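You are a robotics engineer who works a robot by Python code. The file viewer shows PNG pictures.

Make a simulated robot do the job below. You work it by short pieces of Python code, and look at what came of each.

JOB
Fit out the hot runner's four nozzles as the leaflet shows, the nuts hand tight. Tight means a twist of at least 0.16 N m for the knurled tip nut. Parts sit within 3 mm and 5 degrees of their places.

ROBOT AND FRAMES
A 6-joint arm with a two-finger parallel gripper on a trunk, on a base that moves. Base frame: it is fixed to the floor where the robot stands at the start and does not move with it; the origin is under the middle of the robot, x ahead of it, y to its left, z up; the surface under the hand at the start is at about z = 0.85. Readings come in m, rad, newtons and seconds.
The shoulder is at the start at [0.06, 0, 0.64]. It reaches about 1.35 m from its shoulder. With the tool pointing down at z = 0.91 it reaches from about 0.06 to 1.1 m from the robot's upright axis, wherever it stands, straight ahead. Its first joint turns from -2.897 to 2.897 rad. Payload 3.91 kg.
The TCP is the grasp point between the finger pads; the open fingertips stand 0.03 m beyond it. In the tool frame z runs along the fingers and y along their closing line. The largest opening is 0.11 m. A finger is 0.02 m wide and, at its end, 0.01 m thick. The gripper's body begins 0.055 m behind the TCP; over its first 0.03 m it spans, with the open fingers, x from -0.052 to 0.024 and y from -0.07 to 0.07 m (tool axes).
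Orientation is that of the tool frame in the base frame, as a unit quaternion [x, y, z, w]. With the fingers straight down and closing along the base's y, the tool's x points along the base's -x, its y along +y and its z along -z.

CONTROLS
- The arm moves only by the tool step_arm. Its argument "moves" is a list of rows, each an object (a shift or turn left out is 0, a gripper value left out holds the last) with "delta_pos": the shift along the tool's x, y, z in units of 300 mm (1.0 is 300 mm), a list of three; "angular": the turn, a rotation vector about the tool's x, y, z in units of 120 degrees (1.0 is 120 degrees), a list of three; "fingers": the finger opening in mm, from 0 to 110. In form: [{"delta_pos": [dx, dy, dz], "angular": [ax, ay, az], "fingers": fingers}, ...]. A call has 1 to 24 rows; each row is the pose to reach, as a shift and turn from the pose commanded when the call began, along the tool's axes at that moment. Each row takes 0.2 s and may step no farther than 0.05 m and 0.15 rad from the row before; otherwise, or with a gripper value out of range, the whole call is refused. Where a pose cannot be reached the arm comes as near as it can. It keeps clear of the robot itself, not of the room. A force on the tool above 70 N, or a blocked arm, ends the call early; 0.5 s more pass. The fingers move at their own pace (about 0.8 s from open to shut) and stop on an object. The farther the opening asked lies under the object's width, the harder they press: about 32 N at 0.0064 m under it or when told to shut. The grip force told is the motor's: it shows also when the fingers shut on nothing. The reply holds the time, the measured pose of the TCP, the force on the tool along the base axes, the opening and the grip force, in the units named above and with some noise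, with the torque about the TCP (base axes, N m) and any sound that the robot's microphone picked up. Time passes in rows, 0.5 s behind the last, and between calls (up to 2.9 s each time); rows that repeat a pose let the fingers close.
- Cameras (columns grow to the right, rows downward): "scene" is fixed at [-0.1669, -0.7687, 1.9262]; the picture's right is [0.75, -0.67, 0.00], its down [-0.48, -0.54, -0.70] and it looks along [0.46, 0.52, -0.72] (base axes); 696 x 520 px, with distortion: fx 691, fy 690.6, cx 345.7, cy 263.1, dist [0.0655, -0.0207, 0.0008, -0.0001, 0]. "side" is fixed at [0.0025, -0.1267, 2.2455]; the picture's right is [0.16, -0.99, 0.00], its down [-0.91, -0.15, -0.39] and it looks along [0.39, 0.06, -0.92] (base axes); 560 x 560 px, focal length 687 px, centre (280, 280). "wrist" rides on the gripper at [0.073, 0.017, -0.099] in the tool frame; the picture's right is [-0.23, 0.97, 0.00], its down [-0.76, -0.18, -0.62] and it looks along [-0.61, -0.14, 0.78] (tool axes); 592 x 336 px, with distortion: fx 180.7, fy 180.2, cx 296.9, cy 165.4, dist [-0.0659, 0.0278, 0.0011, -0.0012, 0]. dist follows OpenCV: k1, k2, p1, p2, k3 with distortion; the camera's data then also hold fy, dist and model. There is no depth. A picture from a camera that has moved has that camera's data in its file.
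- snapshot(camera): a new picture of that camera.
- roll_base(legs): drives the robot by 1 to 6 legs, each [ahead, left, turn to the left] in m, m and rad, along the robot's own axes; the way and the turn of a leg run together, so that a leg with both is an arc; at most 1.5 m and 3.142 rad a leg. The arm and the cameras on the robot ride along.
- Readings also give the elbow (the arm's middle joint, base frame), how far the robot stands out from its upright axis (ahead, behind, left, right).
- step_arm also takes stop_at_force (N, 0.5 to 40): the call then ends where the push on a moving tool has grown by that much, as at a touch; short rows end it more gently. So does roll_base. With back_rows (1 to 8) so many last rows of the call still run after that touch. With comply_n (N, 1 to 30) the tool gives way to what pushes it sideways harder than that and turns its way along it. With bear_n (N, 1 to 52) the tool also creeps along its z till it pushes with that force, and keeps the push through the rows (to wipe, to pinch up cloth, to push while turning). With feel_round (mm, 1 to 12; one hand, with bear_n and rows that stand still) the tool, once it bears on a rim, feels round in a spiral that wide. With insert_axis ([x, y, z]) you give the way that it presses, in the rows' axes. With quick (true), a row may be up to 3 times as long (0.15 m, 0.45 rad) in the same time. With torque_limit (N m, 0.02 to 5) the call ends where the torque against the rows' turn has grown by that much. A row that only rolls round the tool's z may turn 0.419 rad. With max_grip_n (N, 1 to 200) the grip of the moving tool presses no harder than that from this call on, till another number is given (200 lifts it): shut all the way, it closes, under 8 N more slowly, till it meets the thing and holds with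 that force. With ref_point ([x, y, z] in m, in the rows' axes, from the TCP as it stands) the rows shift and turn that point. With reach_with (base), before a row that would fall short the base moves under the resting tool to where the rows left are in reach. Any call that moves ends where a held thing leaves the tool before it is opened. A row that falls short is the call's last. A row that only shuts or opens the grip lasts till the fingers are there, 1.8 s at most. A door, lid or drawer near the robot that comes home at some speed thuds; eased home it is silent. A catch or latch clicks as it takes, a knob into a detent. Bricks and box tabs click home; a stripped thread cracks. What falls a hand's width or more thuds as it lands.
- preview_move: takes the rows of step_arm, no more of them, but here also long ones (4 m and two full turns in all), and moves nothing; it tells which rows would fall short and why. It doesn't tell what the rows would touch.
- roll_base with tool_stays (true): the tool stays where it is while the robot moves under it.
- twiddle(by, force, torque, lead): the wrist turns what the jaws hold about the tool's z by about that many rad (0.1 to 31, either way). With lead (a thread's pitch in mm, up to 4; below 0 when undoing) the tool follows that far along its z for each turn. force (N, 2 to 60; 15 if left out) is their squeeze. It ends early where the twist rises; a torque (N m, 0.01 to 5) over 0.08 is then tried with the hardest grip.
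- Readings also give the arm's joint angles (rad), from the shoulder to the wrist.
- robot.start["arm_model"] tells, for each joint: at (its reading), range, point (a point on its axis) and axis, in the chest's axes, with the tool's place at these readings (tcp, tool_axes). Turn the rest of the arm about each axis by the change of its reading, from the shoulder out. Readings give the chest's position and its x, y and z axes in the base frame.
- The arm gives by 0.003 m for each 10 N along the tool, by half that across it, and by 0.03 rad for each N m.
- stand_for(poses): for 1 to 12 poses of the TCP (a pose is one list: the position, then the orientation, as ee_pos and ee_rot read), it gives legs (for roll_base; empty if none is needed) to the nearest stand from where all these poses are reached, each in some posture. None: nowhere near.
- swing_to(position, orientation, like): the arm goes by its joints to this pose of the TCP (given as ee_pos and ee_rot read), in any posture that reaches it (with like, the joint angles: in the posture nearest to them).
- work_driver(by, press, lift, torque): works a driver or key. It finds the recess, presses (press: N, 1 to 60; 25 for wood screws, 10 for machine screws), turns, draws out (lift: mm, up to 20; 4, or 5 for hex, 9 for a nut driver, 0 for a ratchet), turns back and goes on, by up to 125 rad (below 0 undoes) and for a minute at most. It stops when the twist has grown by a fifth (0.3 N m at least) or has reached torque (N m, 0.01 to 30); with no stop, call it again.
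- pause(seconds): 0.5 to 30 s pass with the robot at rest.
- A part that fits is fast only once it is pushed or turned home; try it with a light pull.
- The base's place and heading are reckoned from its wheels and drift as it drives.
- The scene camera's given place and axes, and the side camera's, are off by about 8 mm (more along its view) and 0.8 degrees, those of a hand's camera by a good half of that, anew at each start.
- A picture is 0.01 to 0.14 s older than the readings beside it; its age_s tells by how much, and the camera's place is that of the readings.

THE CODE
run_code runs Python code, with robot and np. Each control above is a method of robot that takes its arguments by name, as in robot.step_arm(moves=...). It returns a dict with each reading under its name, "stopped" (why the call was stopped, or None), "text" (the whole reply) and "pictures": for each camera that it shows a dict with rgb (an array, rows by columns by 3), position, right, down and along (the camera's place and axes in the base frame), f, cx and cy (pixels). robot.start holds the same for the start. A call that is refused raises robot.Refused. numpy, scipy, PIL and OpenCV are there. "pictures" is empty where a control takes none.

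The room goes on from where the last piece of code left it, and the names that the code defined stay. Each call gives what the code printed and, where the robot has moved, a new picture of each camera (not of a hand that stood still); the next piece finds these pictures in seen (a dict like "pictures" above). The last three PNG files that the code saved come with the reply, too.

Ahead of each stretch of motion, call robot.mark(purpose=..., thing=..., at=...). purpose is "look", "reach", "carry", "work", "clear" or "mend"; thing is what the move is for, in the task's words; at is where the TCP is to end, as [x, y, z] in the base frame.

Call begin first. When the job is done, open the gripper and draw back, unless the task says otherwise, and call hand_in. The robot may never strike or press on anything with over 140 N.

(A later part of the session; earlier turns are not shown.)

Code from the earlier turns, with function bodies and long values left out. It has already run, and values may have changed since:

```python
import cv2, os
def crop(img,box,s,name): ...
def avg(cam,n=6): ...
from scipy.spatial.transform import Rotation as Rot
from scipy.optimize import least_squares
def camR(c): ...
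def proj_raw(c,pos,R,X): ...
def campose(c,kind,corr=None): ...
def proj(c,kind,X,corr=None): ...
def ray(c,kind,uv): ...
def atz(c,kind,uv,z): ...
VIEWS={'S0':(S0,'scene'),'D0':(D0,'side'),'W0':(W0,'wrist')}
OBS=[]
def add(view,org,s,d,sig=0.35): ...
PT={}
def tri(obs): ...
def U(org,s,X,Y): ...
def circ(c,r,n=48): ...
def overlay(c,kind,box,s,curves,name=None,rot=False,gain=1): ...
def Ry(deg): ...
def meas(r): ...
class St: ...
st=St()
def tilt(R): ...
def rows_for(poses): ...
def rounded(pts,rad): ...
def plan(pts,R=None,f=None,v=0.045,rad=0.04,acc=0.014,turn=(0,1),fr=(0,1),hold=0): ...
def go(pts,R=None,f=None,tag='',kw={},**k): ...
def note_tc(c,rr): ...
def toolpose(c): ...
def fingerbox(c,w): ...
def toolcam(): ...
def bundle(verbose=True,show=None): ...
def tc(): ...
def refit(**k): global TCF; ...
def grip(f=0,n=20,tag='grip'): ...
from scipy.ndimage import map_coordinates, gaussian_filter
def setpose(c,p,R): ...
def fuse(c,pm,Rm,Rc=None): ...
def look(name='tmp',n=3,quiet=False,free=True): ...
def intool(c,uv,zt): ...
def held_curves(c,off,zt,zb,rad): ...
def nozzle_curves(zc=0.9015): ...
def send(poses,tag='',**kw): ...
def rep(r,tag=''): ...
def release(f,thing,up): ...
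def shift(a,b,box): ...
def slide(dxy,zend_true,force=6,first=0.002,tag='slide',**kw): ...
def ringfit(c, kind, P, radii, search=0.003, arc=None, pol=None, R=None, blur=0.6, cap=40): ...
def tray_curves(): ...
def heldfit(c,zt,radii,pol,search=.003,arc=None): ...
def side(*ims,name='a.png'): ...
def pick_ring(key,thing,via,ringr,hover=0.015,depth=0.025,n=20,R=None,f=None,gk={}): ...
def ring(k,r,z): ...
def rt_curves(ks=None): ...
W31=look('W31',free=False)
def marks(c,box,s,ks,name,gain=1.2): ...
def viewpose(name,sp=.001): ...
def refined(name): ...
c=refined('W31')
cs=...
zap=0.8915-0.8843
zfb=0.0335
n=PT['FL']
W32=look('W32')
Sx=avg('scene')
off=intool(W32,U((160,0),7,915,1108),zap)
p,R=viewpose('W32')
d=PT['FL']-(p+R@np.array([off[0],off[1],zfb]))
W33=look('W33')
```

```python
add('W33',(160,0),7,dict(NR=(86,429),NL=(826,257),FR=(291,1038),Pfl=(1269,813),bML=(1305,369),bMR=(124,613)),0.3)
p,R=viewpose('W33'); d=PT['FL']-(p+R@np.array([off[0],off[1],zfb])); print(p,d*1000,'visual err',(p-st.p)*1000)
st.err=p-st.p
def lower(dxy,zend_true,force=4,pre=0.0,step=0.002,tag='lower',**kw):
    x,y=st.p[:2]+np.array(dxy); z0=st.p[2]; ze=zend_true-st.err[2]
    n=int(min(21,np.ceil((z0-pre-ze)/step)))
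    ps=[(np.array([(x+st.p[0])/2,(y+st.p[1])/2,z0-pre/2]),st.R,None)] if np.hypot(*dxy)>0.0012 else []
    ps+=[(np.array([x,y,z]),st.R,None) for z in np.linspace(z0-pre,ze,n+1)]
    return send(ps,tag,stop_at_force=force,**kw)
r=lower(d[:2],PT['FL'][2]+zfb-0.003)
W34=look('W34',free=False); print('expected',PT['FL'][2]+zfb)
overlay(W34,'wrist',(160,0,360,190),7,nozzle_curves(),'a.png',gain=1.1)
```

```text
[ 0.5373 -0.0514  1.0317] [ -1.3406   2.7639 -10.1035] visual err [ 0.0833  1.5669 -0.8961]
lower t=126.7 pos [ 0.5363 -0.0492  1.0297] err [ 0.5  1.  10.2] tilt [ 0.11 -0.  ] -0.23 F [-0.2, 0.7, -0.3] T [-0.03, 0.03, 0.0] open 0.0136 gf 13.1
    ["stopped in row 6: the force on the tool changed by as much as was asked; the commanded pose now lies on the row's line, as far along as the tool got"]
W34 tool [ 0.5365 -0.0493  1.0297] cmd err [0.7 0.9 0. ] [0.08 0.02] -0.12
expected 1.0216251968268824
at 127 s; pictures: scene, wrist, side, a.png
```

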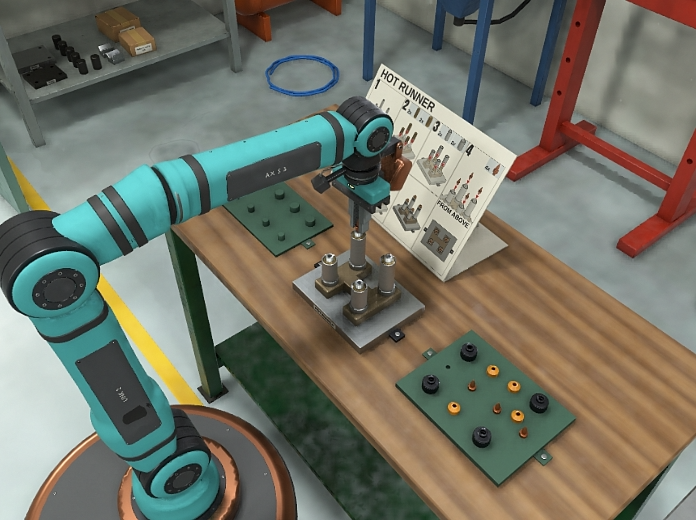

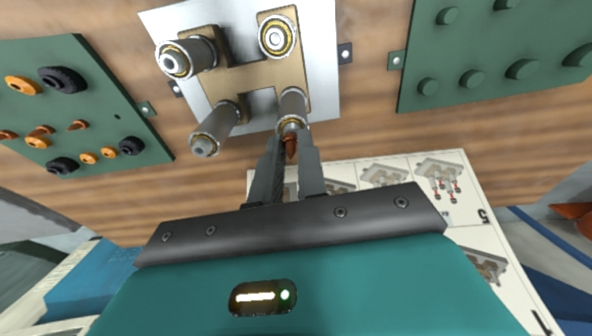

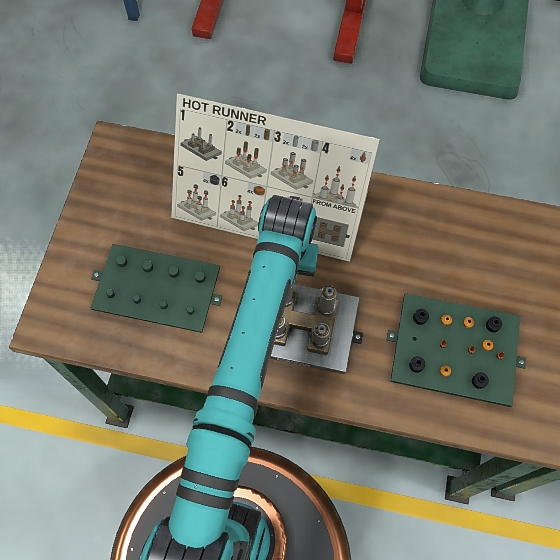

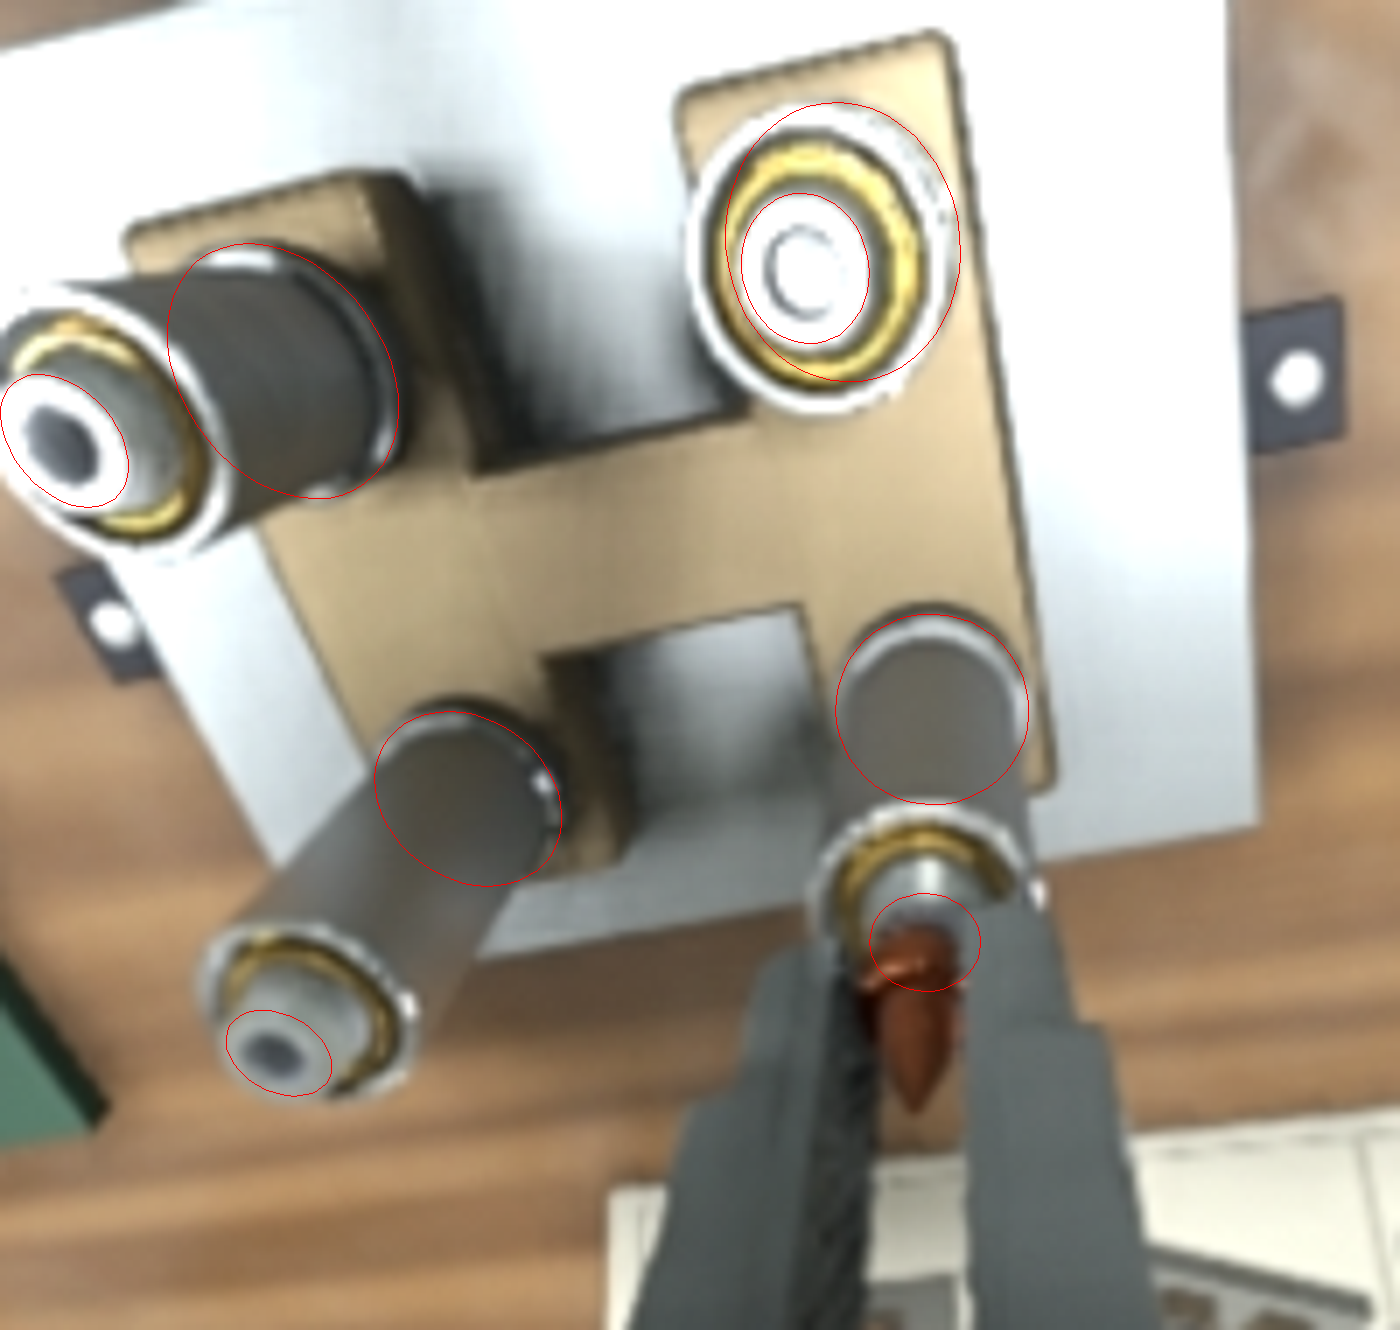

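```python
add('W34',(160,0),7,dict(NR=(63,445),NL=(806,273),FR=(273,1055),Pfl=(1260,824),bML=(1296,379),bMR=(113,623)),0.3)
p,R=viewpose('W34'); d=PT['FL']-(p+R@np.array([off[0],off[1],zfb])); print(p,d*1000,'visual err',(p-st.p)*1000)
st.err=p-st.p
r=lower([d[0],d[1]+0.0002],PT['FL'][2]+zfb-0.003,pre=-0.0003,force=5,max_grip_n=25)
W35=look('W35',free=False); print('expected',PT['FL'][2]+zfb)
overlay(W35,'wrist',(160,0,360,190),5,nozzle_curves(),'a.png',gain=1.1)
```

```text
[ 0.5364 -0.049   1.0296] [-0.4644  0.3352 -7.9605] visual err [ 0.5502  1.2486 -0.1141]
lower t=128.2 pos [ 0.5364 -0.049   1.0286] err [1.  0.7 9.9] tilt [0.11 0.11] -0.23 F [1.0, 2.0, 0.0] T [0.04, -0.05, -0.01] open 0.0132 gf 31.3
    ["stopped in row 5: the force on the tool changed by as much as was asked; the commanded pose now lies on the row's line, as far along as the tool got"]
W35 tool [ 0.5363 -0.0493  1.0288] cmd err [0.9 0.4 0.2] [0.15 0.15] -0.14
expected 1.0216251968268824
at 128 s; pictures: scene, wrist, side, a.png
```

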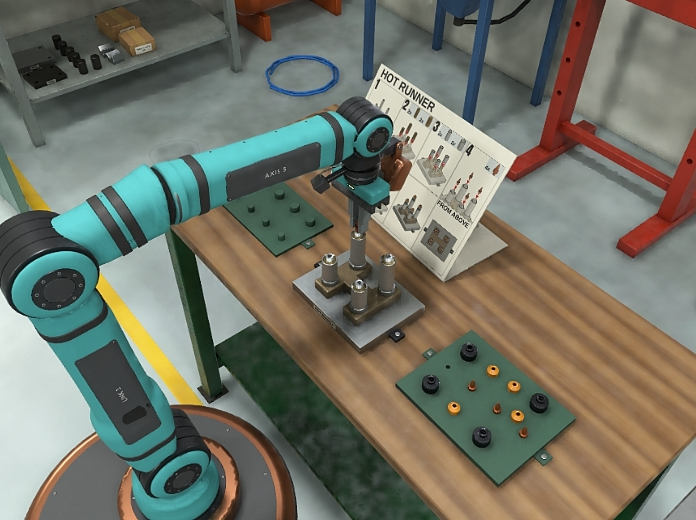

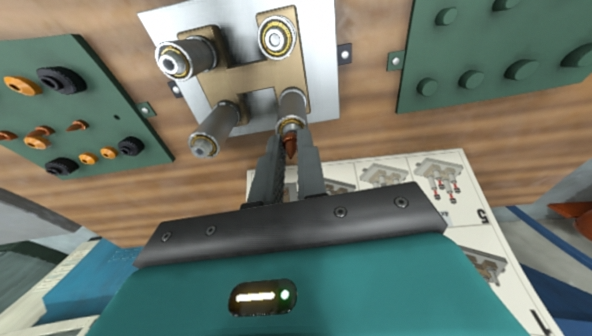

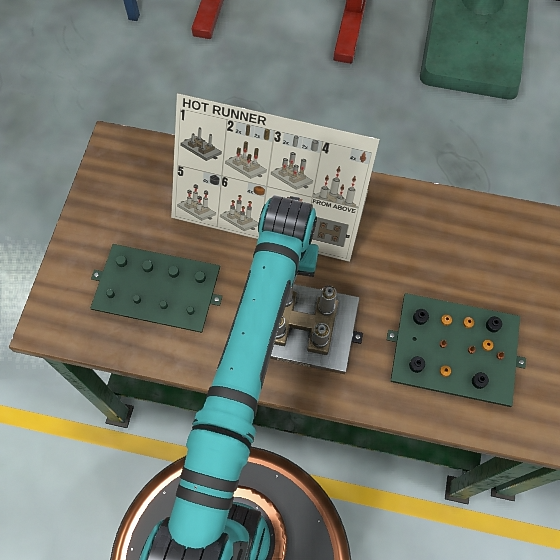

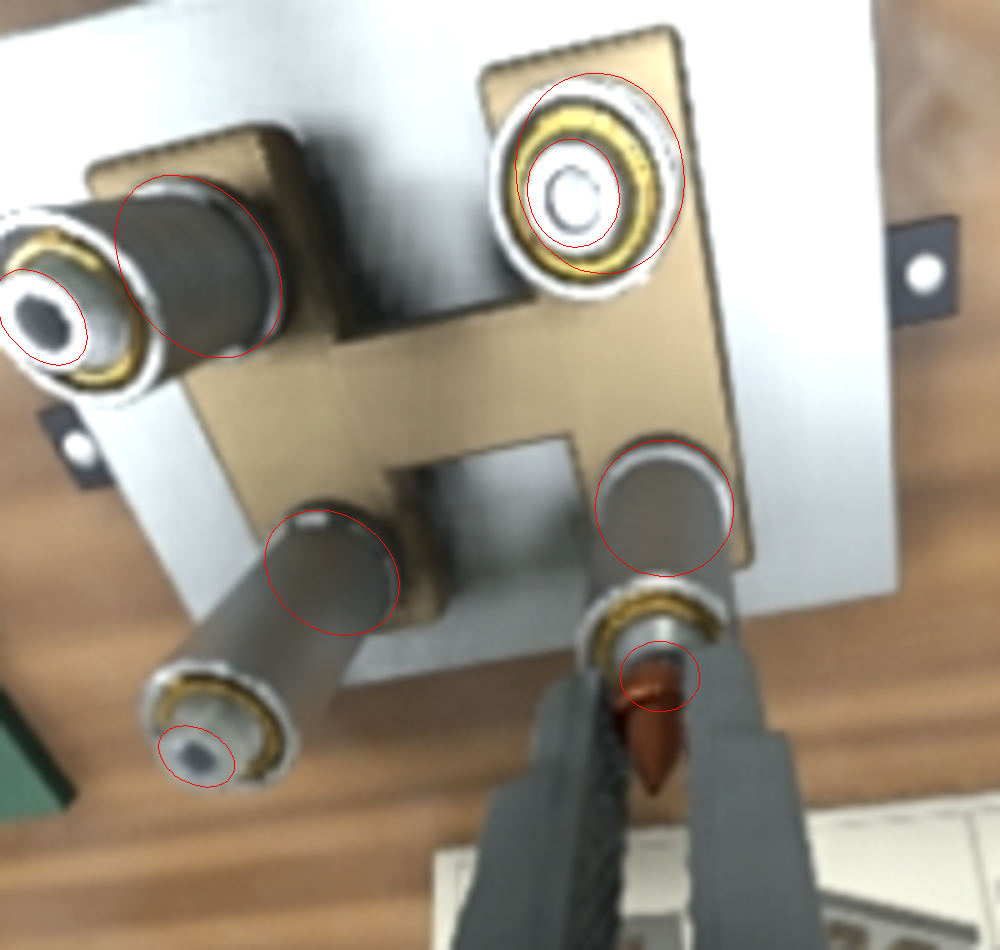

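```python
r=lower([0.0004,0.0007],PT['FL'][2]+zfb-0.003,pre=0.0,force=6)
W36=look('W36',free=False); print('expected',PT['FL'][2]+zfb)
overlay(W36,'wrist',(160,0,360,190),5,nozzle_curves(),'a.png',gain=1.1)
```

```text
lower t=130.3 pos [ 0.5374 -0.0483  1.0218] err [1.6 0.7 3.4] tilt [0.23 0.11] -0.23 F [1.0, 0.9, 0.4] T [0.06, -0.1, -0.01] open 0.0132 gf 31.9
    ["stopped in row 7: the force on the tool changed by as much as was asked; the commanded pose now lies on the row's line, as far along as the tool got"]
W36 tool [ 0.5376 -0.0484  1.0213] cmd err [ 1.8  0.6 -0.5] [0.19 0.15] -0.18
expected 1.0216251968268824
at 130 s; pictures: scene, wrist, side, a.png
```

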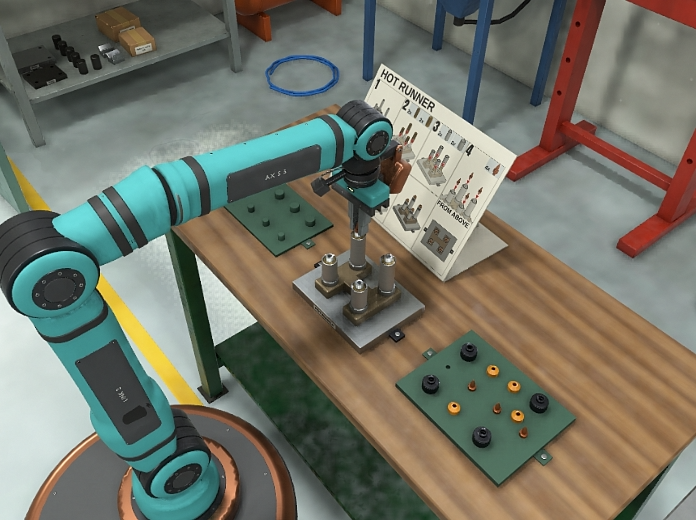

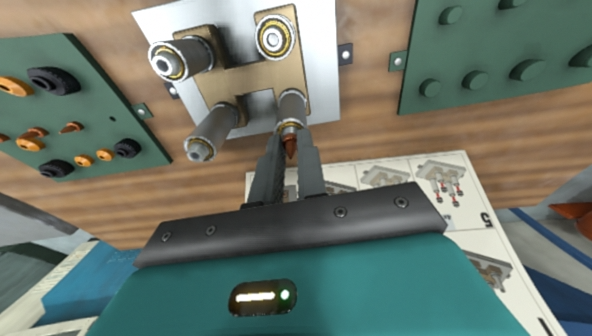

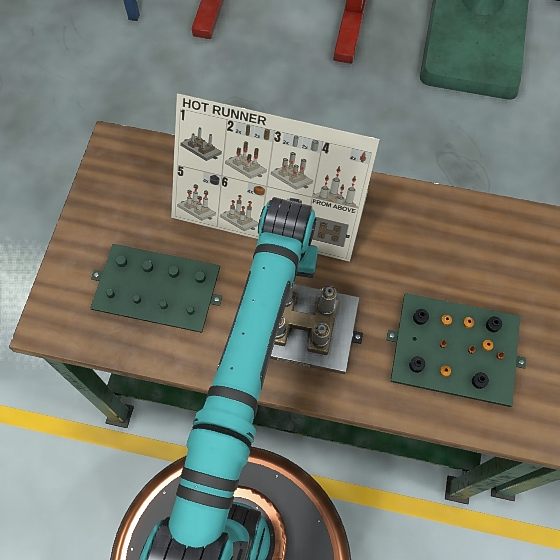

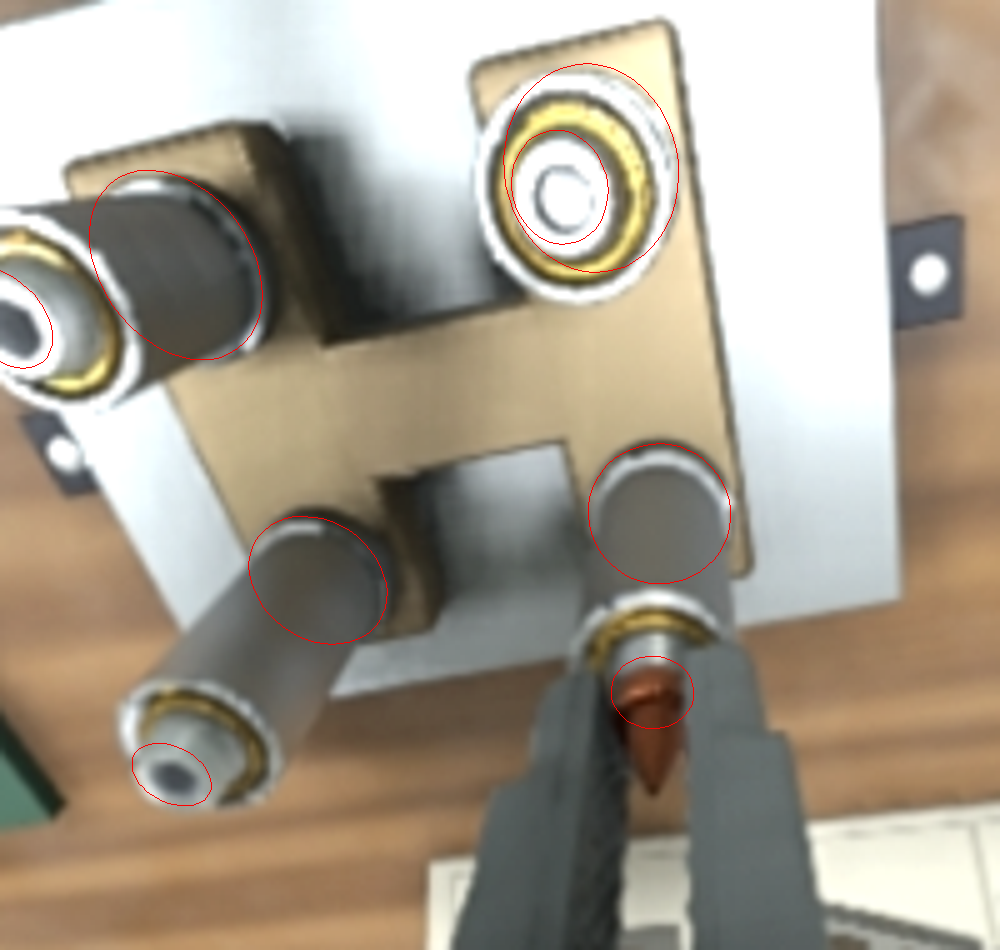

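```python
BASE=np.array([-0.0001,0.0006,0.0])
def redness(c,box):
    a=c['rgb'].astype(np.float32)[box[1]:box[3],box[0]:box[2]]; return gaussian_filter(np.clip((a[...,0]-a[...,1])/(a.sum(2)+30),0,1),0.5).astype(np.float32)
def tipshift(c):
    box=(280,128,302,164); M=np.eye(2,3,dtype=np.float32)
    cc,M=cv2.findTransformECC(redness(W31,box),redness(c,box),M,cv2.MOTION_TRANSLATION,(3,100,1e-6),None,1); return M[:,2],cc
APEX0=U((240,90),9,457,617)
def orange_at(c,kind,P,rad=3):
    uv=proj(c,kind,P)[0].round().astype(int); a=c['rgb'].astype(float)[uv[1]-rad:uv[1]+rad+1,uv[0]-rad:uv[0]+rad+1]; return (a[...,0]-a[...,1]).max()
def pick_tip(key,thing,up,yaw=0):
    h=PT[key]; x,y=h[:2]-BASE[:2]
    robot.mark(purpose='reach',thing=thing,at=[h[0],h[1],0.8925])
    go([[st.p[0],st.p[1],up],[x,y+0.07,min(up,1.03)],[x,y,0.97],[x,y,0.907]],Ry(yaw),rad=0.035,turn=(.2,.8))
    c=look('tiphover'); assert orange_at(c,'wrist',[h[0],h[1],0.868])>15
    st.err=st.err*np.array([1,1,0.6])
    lower([0,0],0.8935,force=3,pre=0.004,step=0.004)
    zs=[st.last['ee_pos'][2]]; r=grip(0,22); c=look('tipgrip',free=False); zs+=[st.tp[2]]*2
    z=np.mean(zs)-0.0008; sh,cc=tipshift(c); zap=z-0.8843
    off=intool(c,APEX0+sh,zap); print('shift',sh,cc,'z',z,'off',off*1000)
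    assert 0.012<r['opening']<0.015
    return off,z-0.858,c
release(26,'first tip',1.06)
off,zfb,cg=pick_tip('T2','second tip',1.09)
n=PT['FR']
robot.mark(purpose='carry',thing='second tip',at=[n[0],n[1],n[2]+zfb])
q=n+np.array([off[0]+0.0003,-off[1],zfb+0.014])-BASE
r=go([[st.p[0],st.p[1],0.99],[0.52,-0.26,1.055],[q[0],q[1]-0.03,1.058],q],rad=0.05,acc=0.011,hold=1)
W37=look('W37')
side(overlay(W37,'wrist',(230,0,440,180),6,nozzle_curves(),gain=1.1),overlay(cg,'wrist',(270,115,312,175),6,[],gain=1.3))
```

```text
open t=130.9 pos [ 0.5359 -0.0497  1.0213] err [ 0.1 -0.7 -0.5] tilt [0.11 0.23] 0.0 F [-0.6, -0.1, 0.4] T [0.01, -0.03, 0.03] open 0.0259 gf 0.1
    ['mean force: [0.75, 0.43, 0.05]']
 t=134.8 pos [ 0.5016 -0.3913  0.9063] err [ 1.2  1.  -0.7] tilt [0.11 0.23] 0.0 F [-0.7, 0.0, -0.3] T [-0.01, -0.01, 0.03] open 0.0259 gf 0.1
tiphover tool [ 0.5004 -0.3904  0.9065] cmd err [ 0.   1.9 -0.5] [0.07 0.11] 0.0
lower t=136.1 pos [ 0.5    -0.3907  0.8933] err [-0.4  1.6 -0.5] tilt [0.11 0.23] 0.0 F [-0.4, 0.0, -0.6] T [-0.01, -0.06, 0.0] open 0.0259 gf 0.1
grip t=137.0 pos [ 0.4996 -0.3908  0.8933] err [-0.8  1.5 -0.5] tilt [0.   0.46] -0.0 F [-0.5, -0.6, 0.5] T [-0.05, 0.03, -0.04] open 0.0132 gf 21.1
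    ['mean force: [-0.11, -0.09, 0.13]']
tipgrip tool [ 0.4998 -0.3911  0.8935] cmd err [-0.6  1.2 -0.3] [0.03 0.38] -0.03
shift [-0.3072  0.3091] 0.9497014602506598 z 0.8926448789594481 off [-1.2683 -0.8429  8.3449]
 t=139.9 pos [ 0.5322 -0.1334  1.0377] err [1.9 4.8 1.2] tilt [0.11 0.34] 0.0 F [0.0, -0.4, 1.0] T [0.01, 0.01, -0.03] open 0.0132 gf 21.4
W37 tool [ 0.5327 -0.1344  1.0374] cmd err [2.4 3.8 0.9] [0.03 0.22] 0.0
at 140 s; pictures: scene, wrist, side, a.png
```

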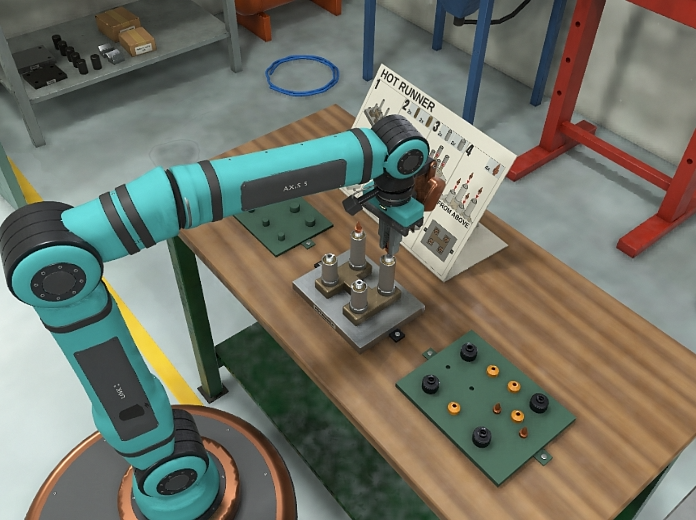

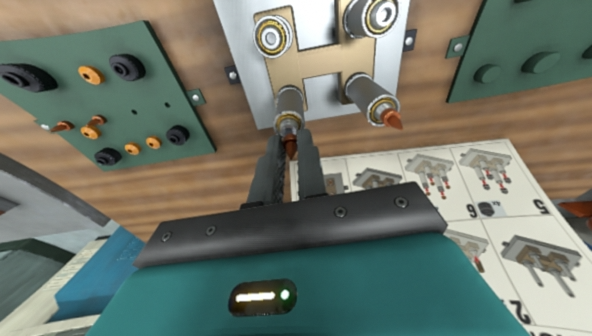

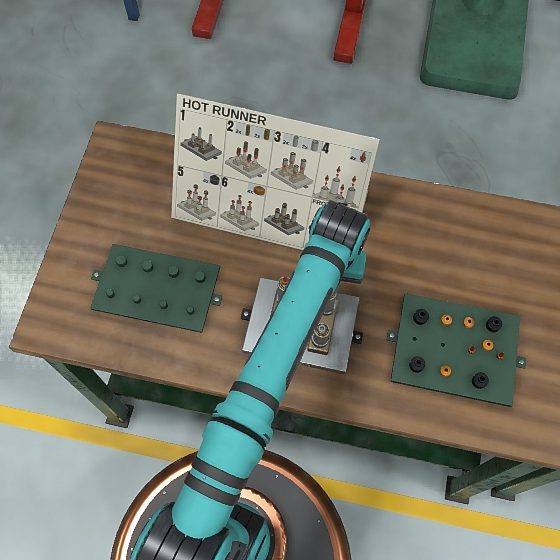

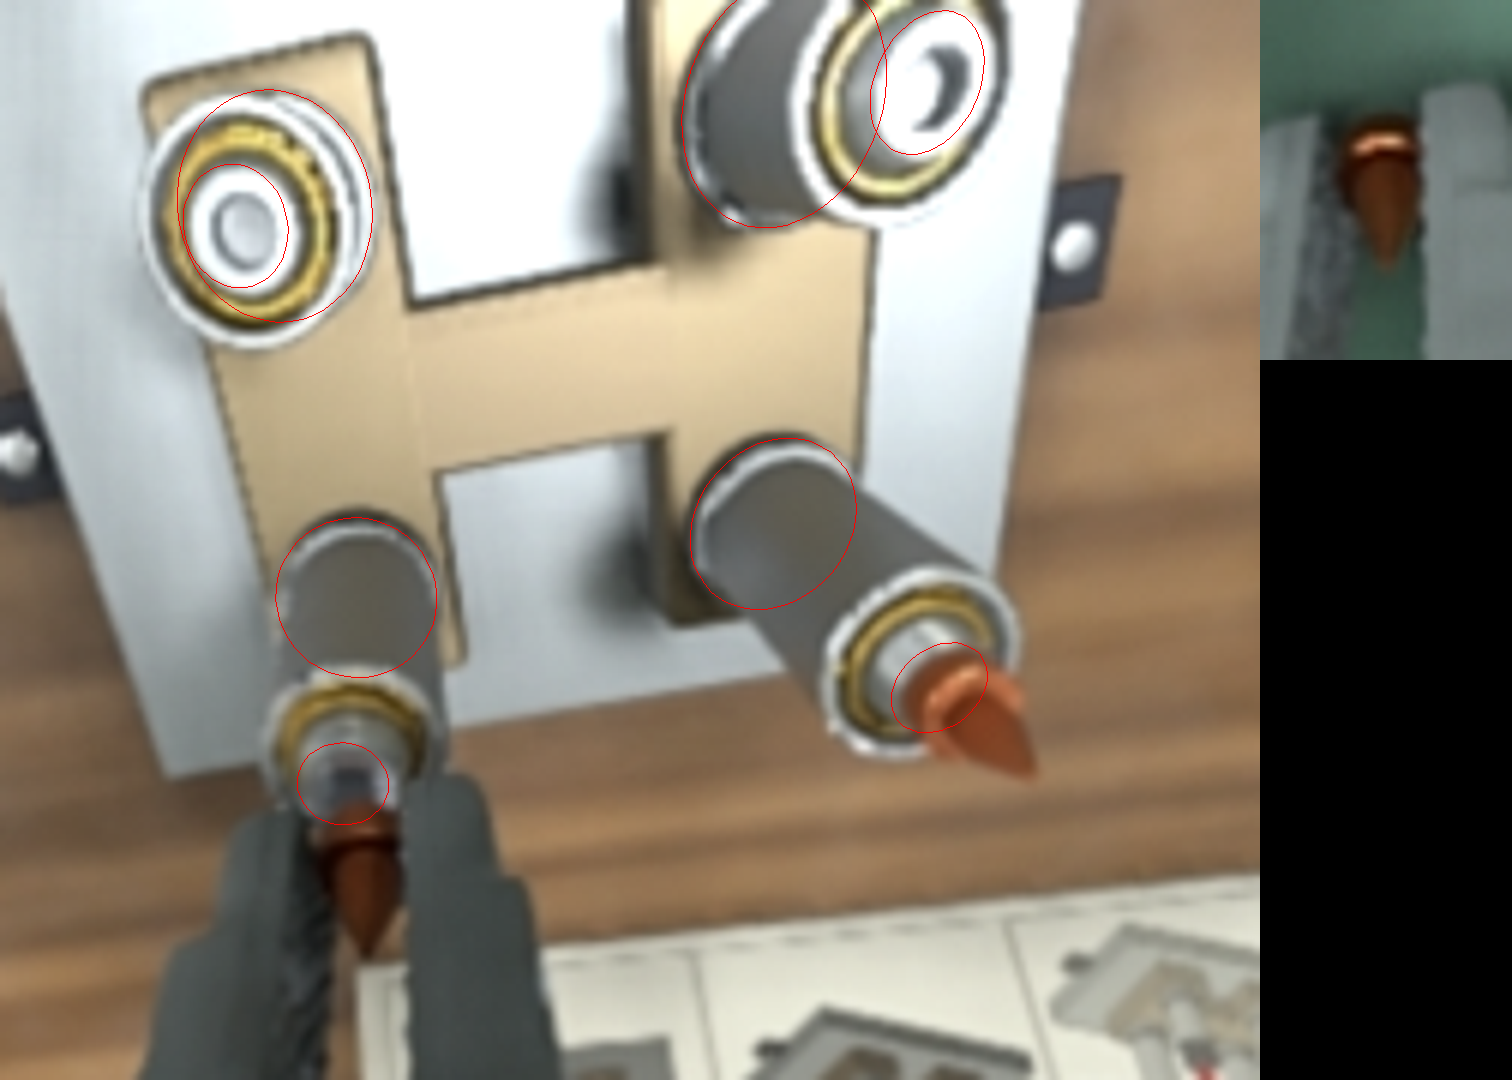

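```python
RAD={'C':.003,'N':.005}
def autoobs(name,keys,minscore=25,sig=0.4,search=0.003):
    c=VIEWS[name][0]; OBS[:]=[o for o in OBS if o[0]!=name]; out=[]
    for k in keys:
        r=.004 if k in('FL','FR','NL','NR') else RAD[k[0]]
        uv=proj(c,'wrist',PT[k])[0]
        if not(6<uv[0]<586 and 6<uv[1]<205-0.0*uv[0]): continue
        C,uv,s=ringfit(c,'wrist',PT[k],[r],pol=[1],search=search); out.append((k,((C-PT[k])[:2]*1000).round(1).tolist(),round(s)))
        if s>minscore: OBS.append((name,k,uv,sig))
    print(out)
autoobs('tipgrip',['N2','N4','C4','C3','C2'])
p,R=viewpose('tipgrip'); print(p,tilt(R),'T2 in tool',R.T@(PT['T2']-p))
print('apex',intool(W37,U((230,0),6,366,955),p[2]-0.8843))
OBS[:]=[o for o in OBS if o[0]!='tipgrip']
add('W37',(230,0),6,dict(NR=(242,231),NL=(929,88),Pfr=(167,780),bML=(1073,247),bMR=(15,452)),0.3)
p2,R2=viewpose('W37'); print(p2,(p2-st.p)*1000, st.p)
```

```text
[('N2', [1.0, 1.2], 58), ('N4', [1.5, 0.1], 54), ('C4', [0.6, 0.5], 69), ('C3', [1.1, -0.3], 53), ('C2', [2.1, 4.1], 17)]
[ 0.4989 -0.392   0.893 ] (array([0.04, 0.38]), np.float64(-0.04)) T2 in tool [-0.0014  0.0002  0.0086]
apex [-0.0019 -0.0006  0.0087]
[ 0.5322 -0.135   1.0372] [1.8807 3.2255 0.7135] [ 0.5303 -0.1382  1.0365]
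at 140 s; pictures: none, as the robot has not moved
```

```python
zfb=0.035
def creep(to,n=3,tag='creep',**kw):
    a=st.p.copy(); to=np.array(to,float)
    return send([(a+(to-a)*min(1,(i+1)/n),st.R,None) for i in range(n)],tag,**kw)
r=creep([0.5295,-0.1388,st.p[2]-0.003])
W38=look('W38')
overlay(W38,'wrist',(225,0,435,180),6,nozzle_curves(),'a.png',gain=1.1)
autoobs('W38',['NR','NL'],15); print(viewpose('W38')[0])
```

```text
creep t=141.1 pos [ 0.5315 -0.1367  1.033 ] err [ 2.   2.1 -0.5] tilt [0.   0.34] -0.0 F [-0.2, -0.1, 0.3] T [-0.02, 0.0, -0.01] open 0.0132 gf 21.2
W38 tool [ 0.5312 -0.1367  1.0331] cmd err [ 1.7  2.1 -0.4] [0.02 0.19] 0.0
[('NR', [0.9, 0.3], 48), ('NL', [0.6, 0.3], 59)]
[ 0.5305 -0.137   1.0332]
at 141 s; pictures: scene, wrist, side, a.png
```

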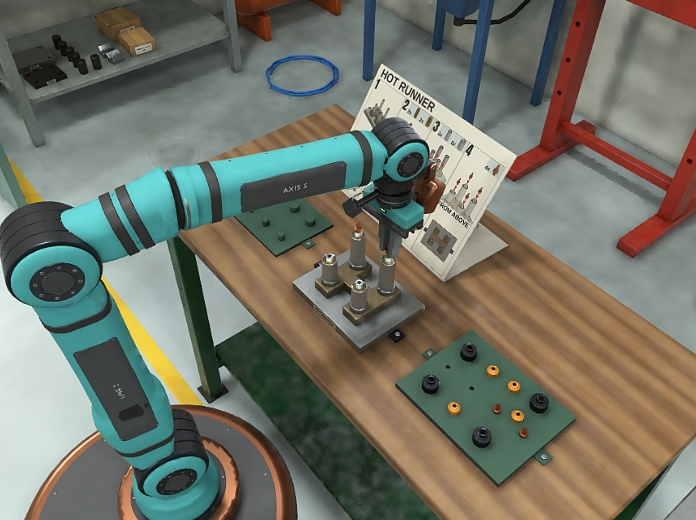

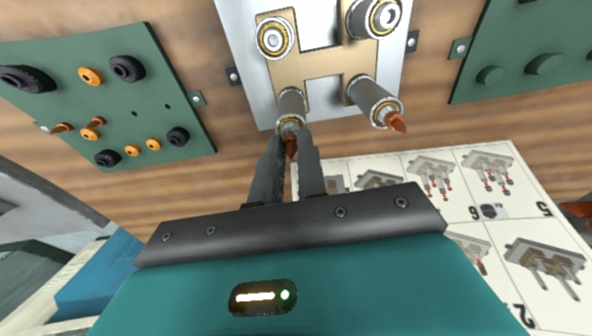

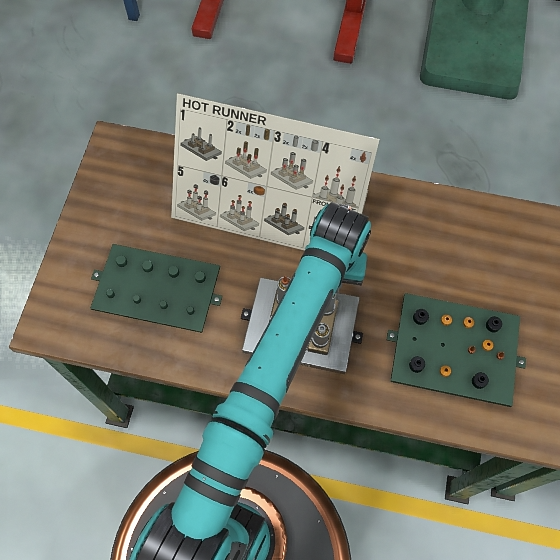

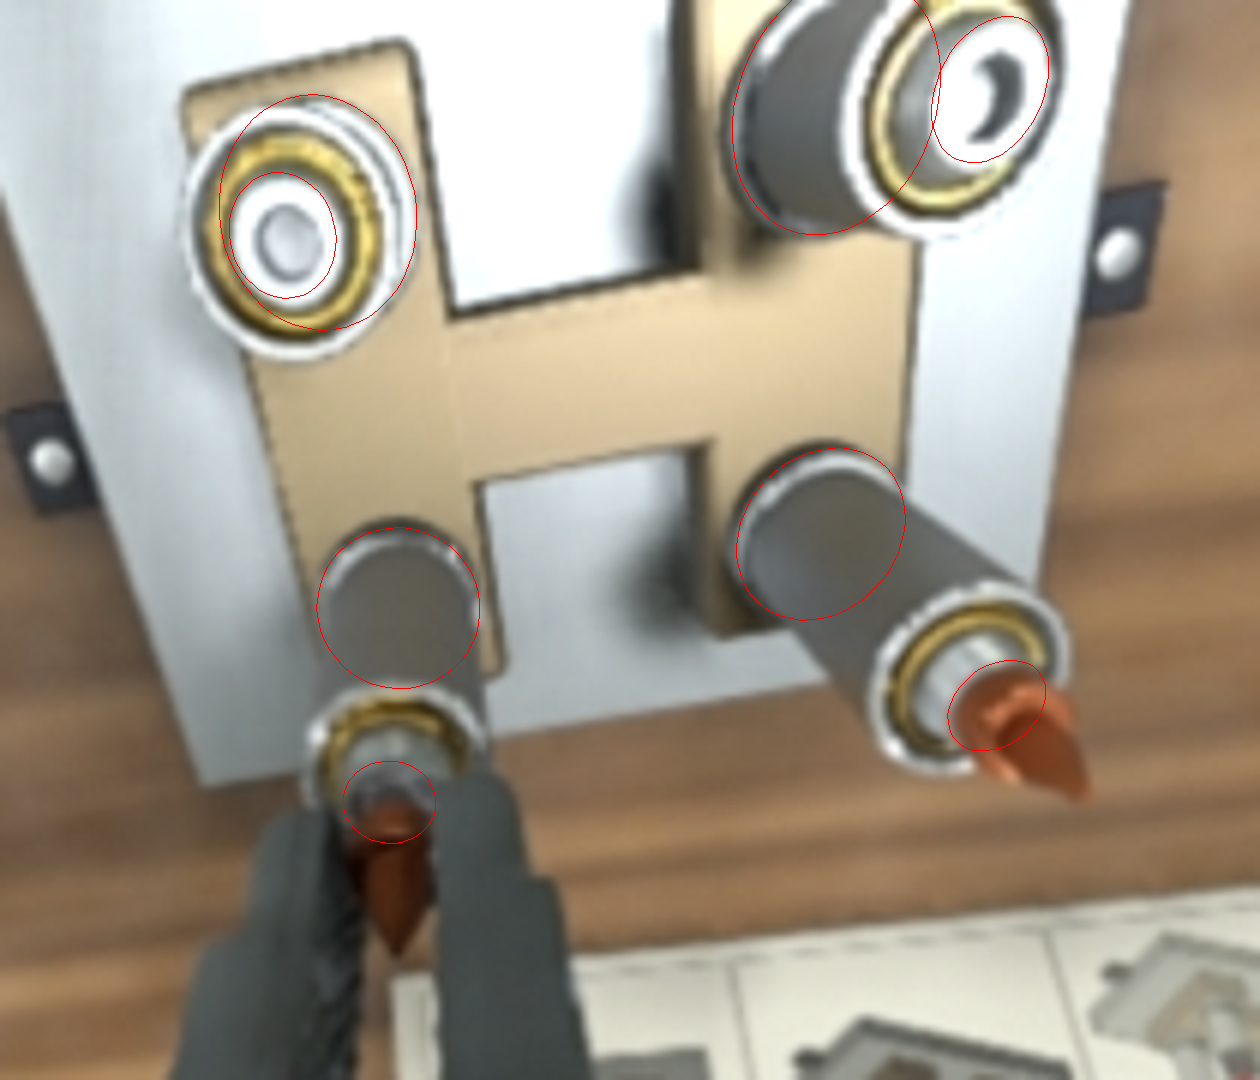

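```python
st.err=viewpose('W38')[0]-st.p
r=lower([-0.0006,-0.0003],PT['FR'][2]+zfb-0.003,pre=0.0,force=7)
W39=look('W39',free=False); print('expected',PT['FR'][2]+zfb)
autoobs('W39',['NR','NL'],15); print(viewpose('W39')[0])
overlay(W39,'wrist',(225,0,435,180),4,nozzle_curves(),'a.png',gain=1.1)
```

```text
lower t=143.6 pos [ 0.5308 -0.1379  1.0224] err [1.9 1.2 2.2] tilt [0.23 0.23] -0.11 F [-0.6, -0.5, 1.7] T [-0.02, 0.01, 0.02] open 0.0132 gf 21.3
    ["stopped in row 8: the force on the tool changed by as much as was asked; the commanded pose now lies on the row's line, as far along as the tool got"]
W39 tool [ 0.5309 -0.1377  1.0222] cmd err [ 2.   1.4 -0.2] [0.19 0.2 ] -0.07
expected 1.022851499015435
[('NR', [1.2, 0.2], 53), ('NL', [1.2, 0.3], 61)]
[ 0.5298 -0.1379  1.0221]
at 144 s; pictures: scene, wrist, side, a.png
```

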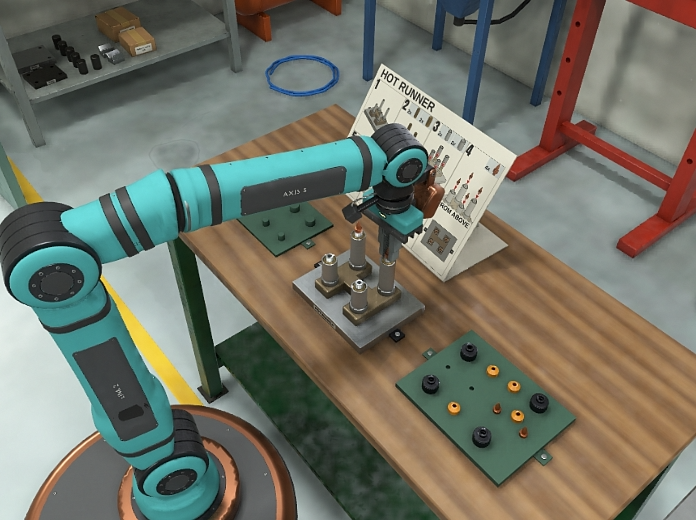

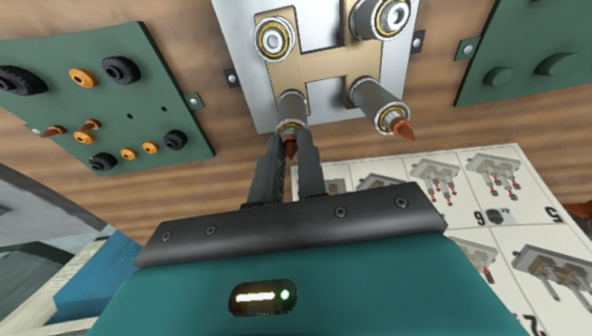

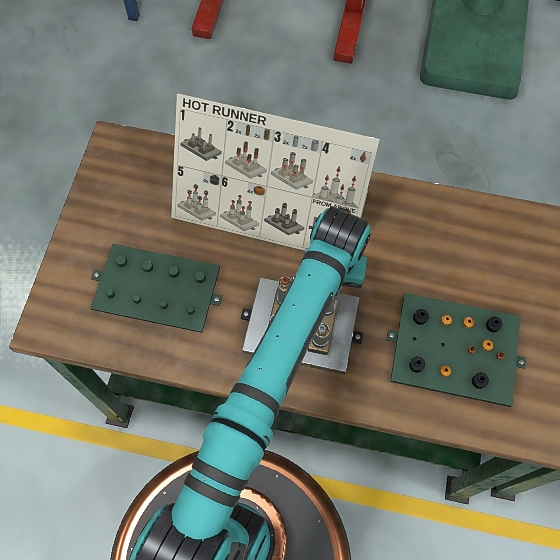

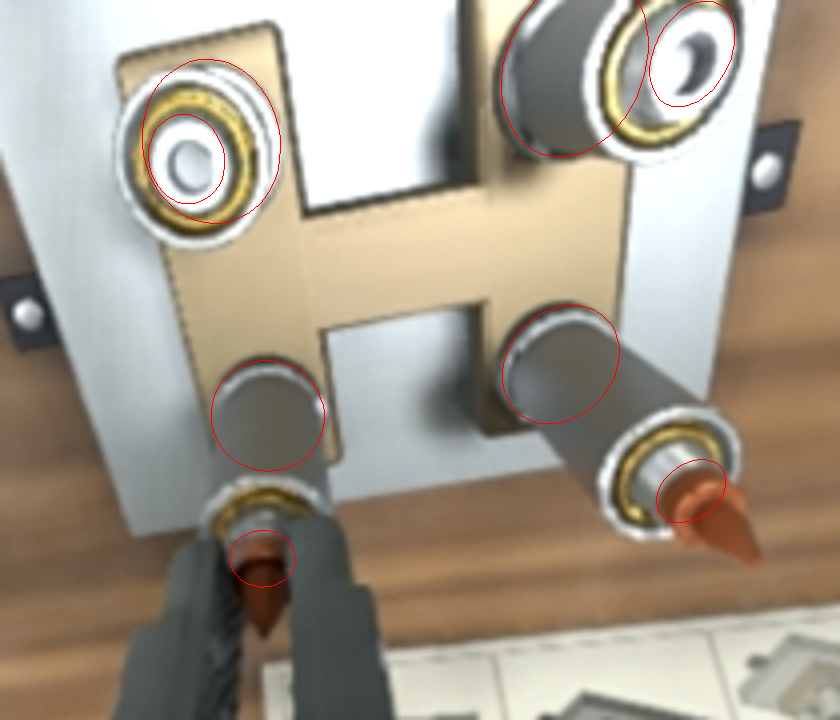

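```python
release(25,'second tip',1.06)
def fixtilt(a,b): st.R=Rot.from_rotvec(np.radians([b,-a,0])).as_matrix()@st.R
fixtilt(0.08,0.2)
BASE=np.array([-0.0003,0.0009,0])
def tip_hover(key,thing,up,yaw=0):
    h=PT[key]; x,y=h[:2]-BASE[:2]
    robot.mark(purpose='reach',thing=thing,at=[h[0],h[1],0.8925])
    go([[st.p[0],st.p[1],up],[x,y+0.08,min(up,1.03)],[x,y,0.975],[x,y,0.911]],Ry(yaw),rad=0.035,turn=(.2,.8))
tip_hover('T3','third tip',1.09,-30)
W40=look('W40'); autoobs('W40',['N2','N4','C4','C3','C1','N1'])
p,R=viewpose('W40'); print(p,(p-st.p)*1000,'in tool',R.T@(PT['T3']-p))
overlay(refined('W40'),'wrist',(140,10,420,210),5,rt_curves(['T3','T4','C3','C4','N4','C1','N2']),'a.png',gain=1.2)
```

```text
open t=144.2 pos [ 0.5304 -0.1381  1.0222] err [ 1.5  1.  -0.2] tilt [0.12 0.46] -0.11 F [0.3, -0.1, -0.7] T [0.0, 0.01, -0.01] open 0.0251 gf 0.1
    ['mean force: [-0.13, -0.29, 0.23]']
 t=147.2 pos [ 0.4954 -0.4523  0.9101] err [-1.8  0.1 -0.9] tilt [-0.03 -0.11] -30.13 F [0.1, 0.3, 0.6] T [0.02, -0.02, 0.01] open 0.0251 gf 0.0
W40 tool [ 0.4957 -0.4519  0.9101] cmd err [-1.5  0.5 -0.9] [-0.07 -0.05] -30.03
[('N4', [1.2, -0.3], 56), ('C4', [0.4, 0.1], 73), ('C3', [1.4, 0.0], 31), ('C1', [1.0, 0.2], 56), ('N1', [3.5, -0.0], 40)]
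[ 0.4948 -0.452   0.9096] [-2.3918  0.3656 -1.4065] in tool [-0.0016  0.0015  0.0253]
at 147 s; pictures: scene, wrist, side, a.png
```

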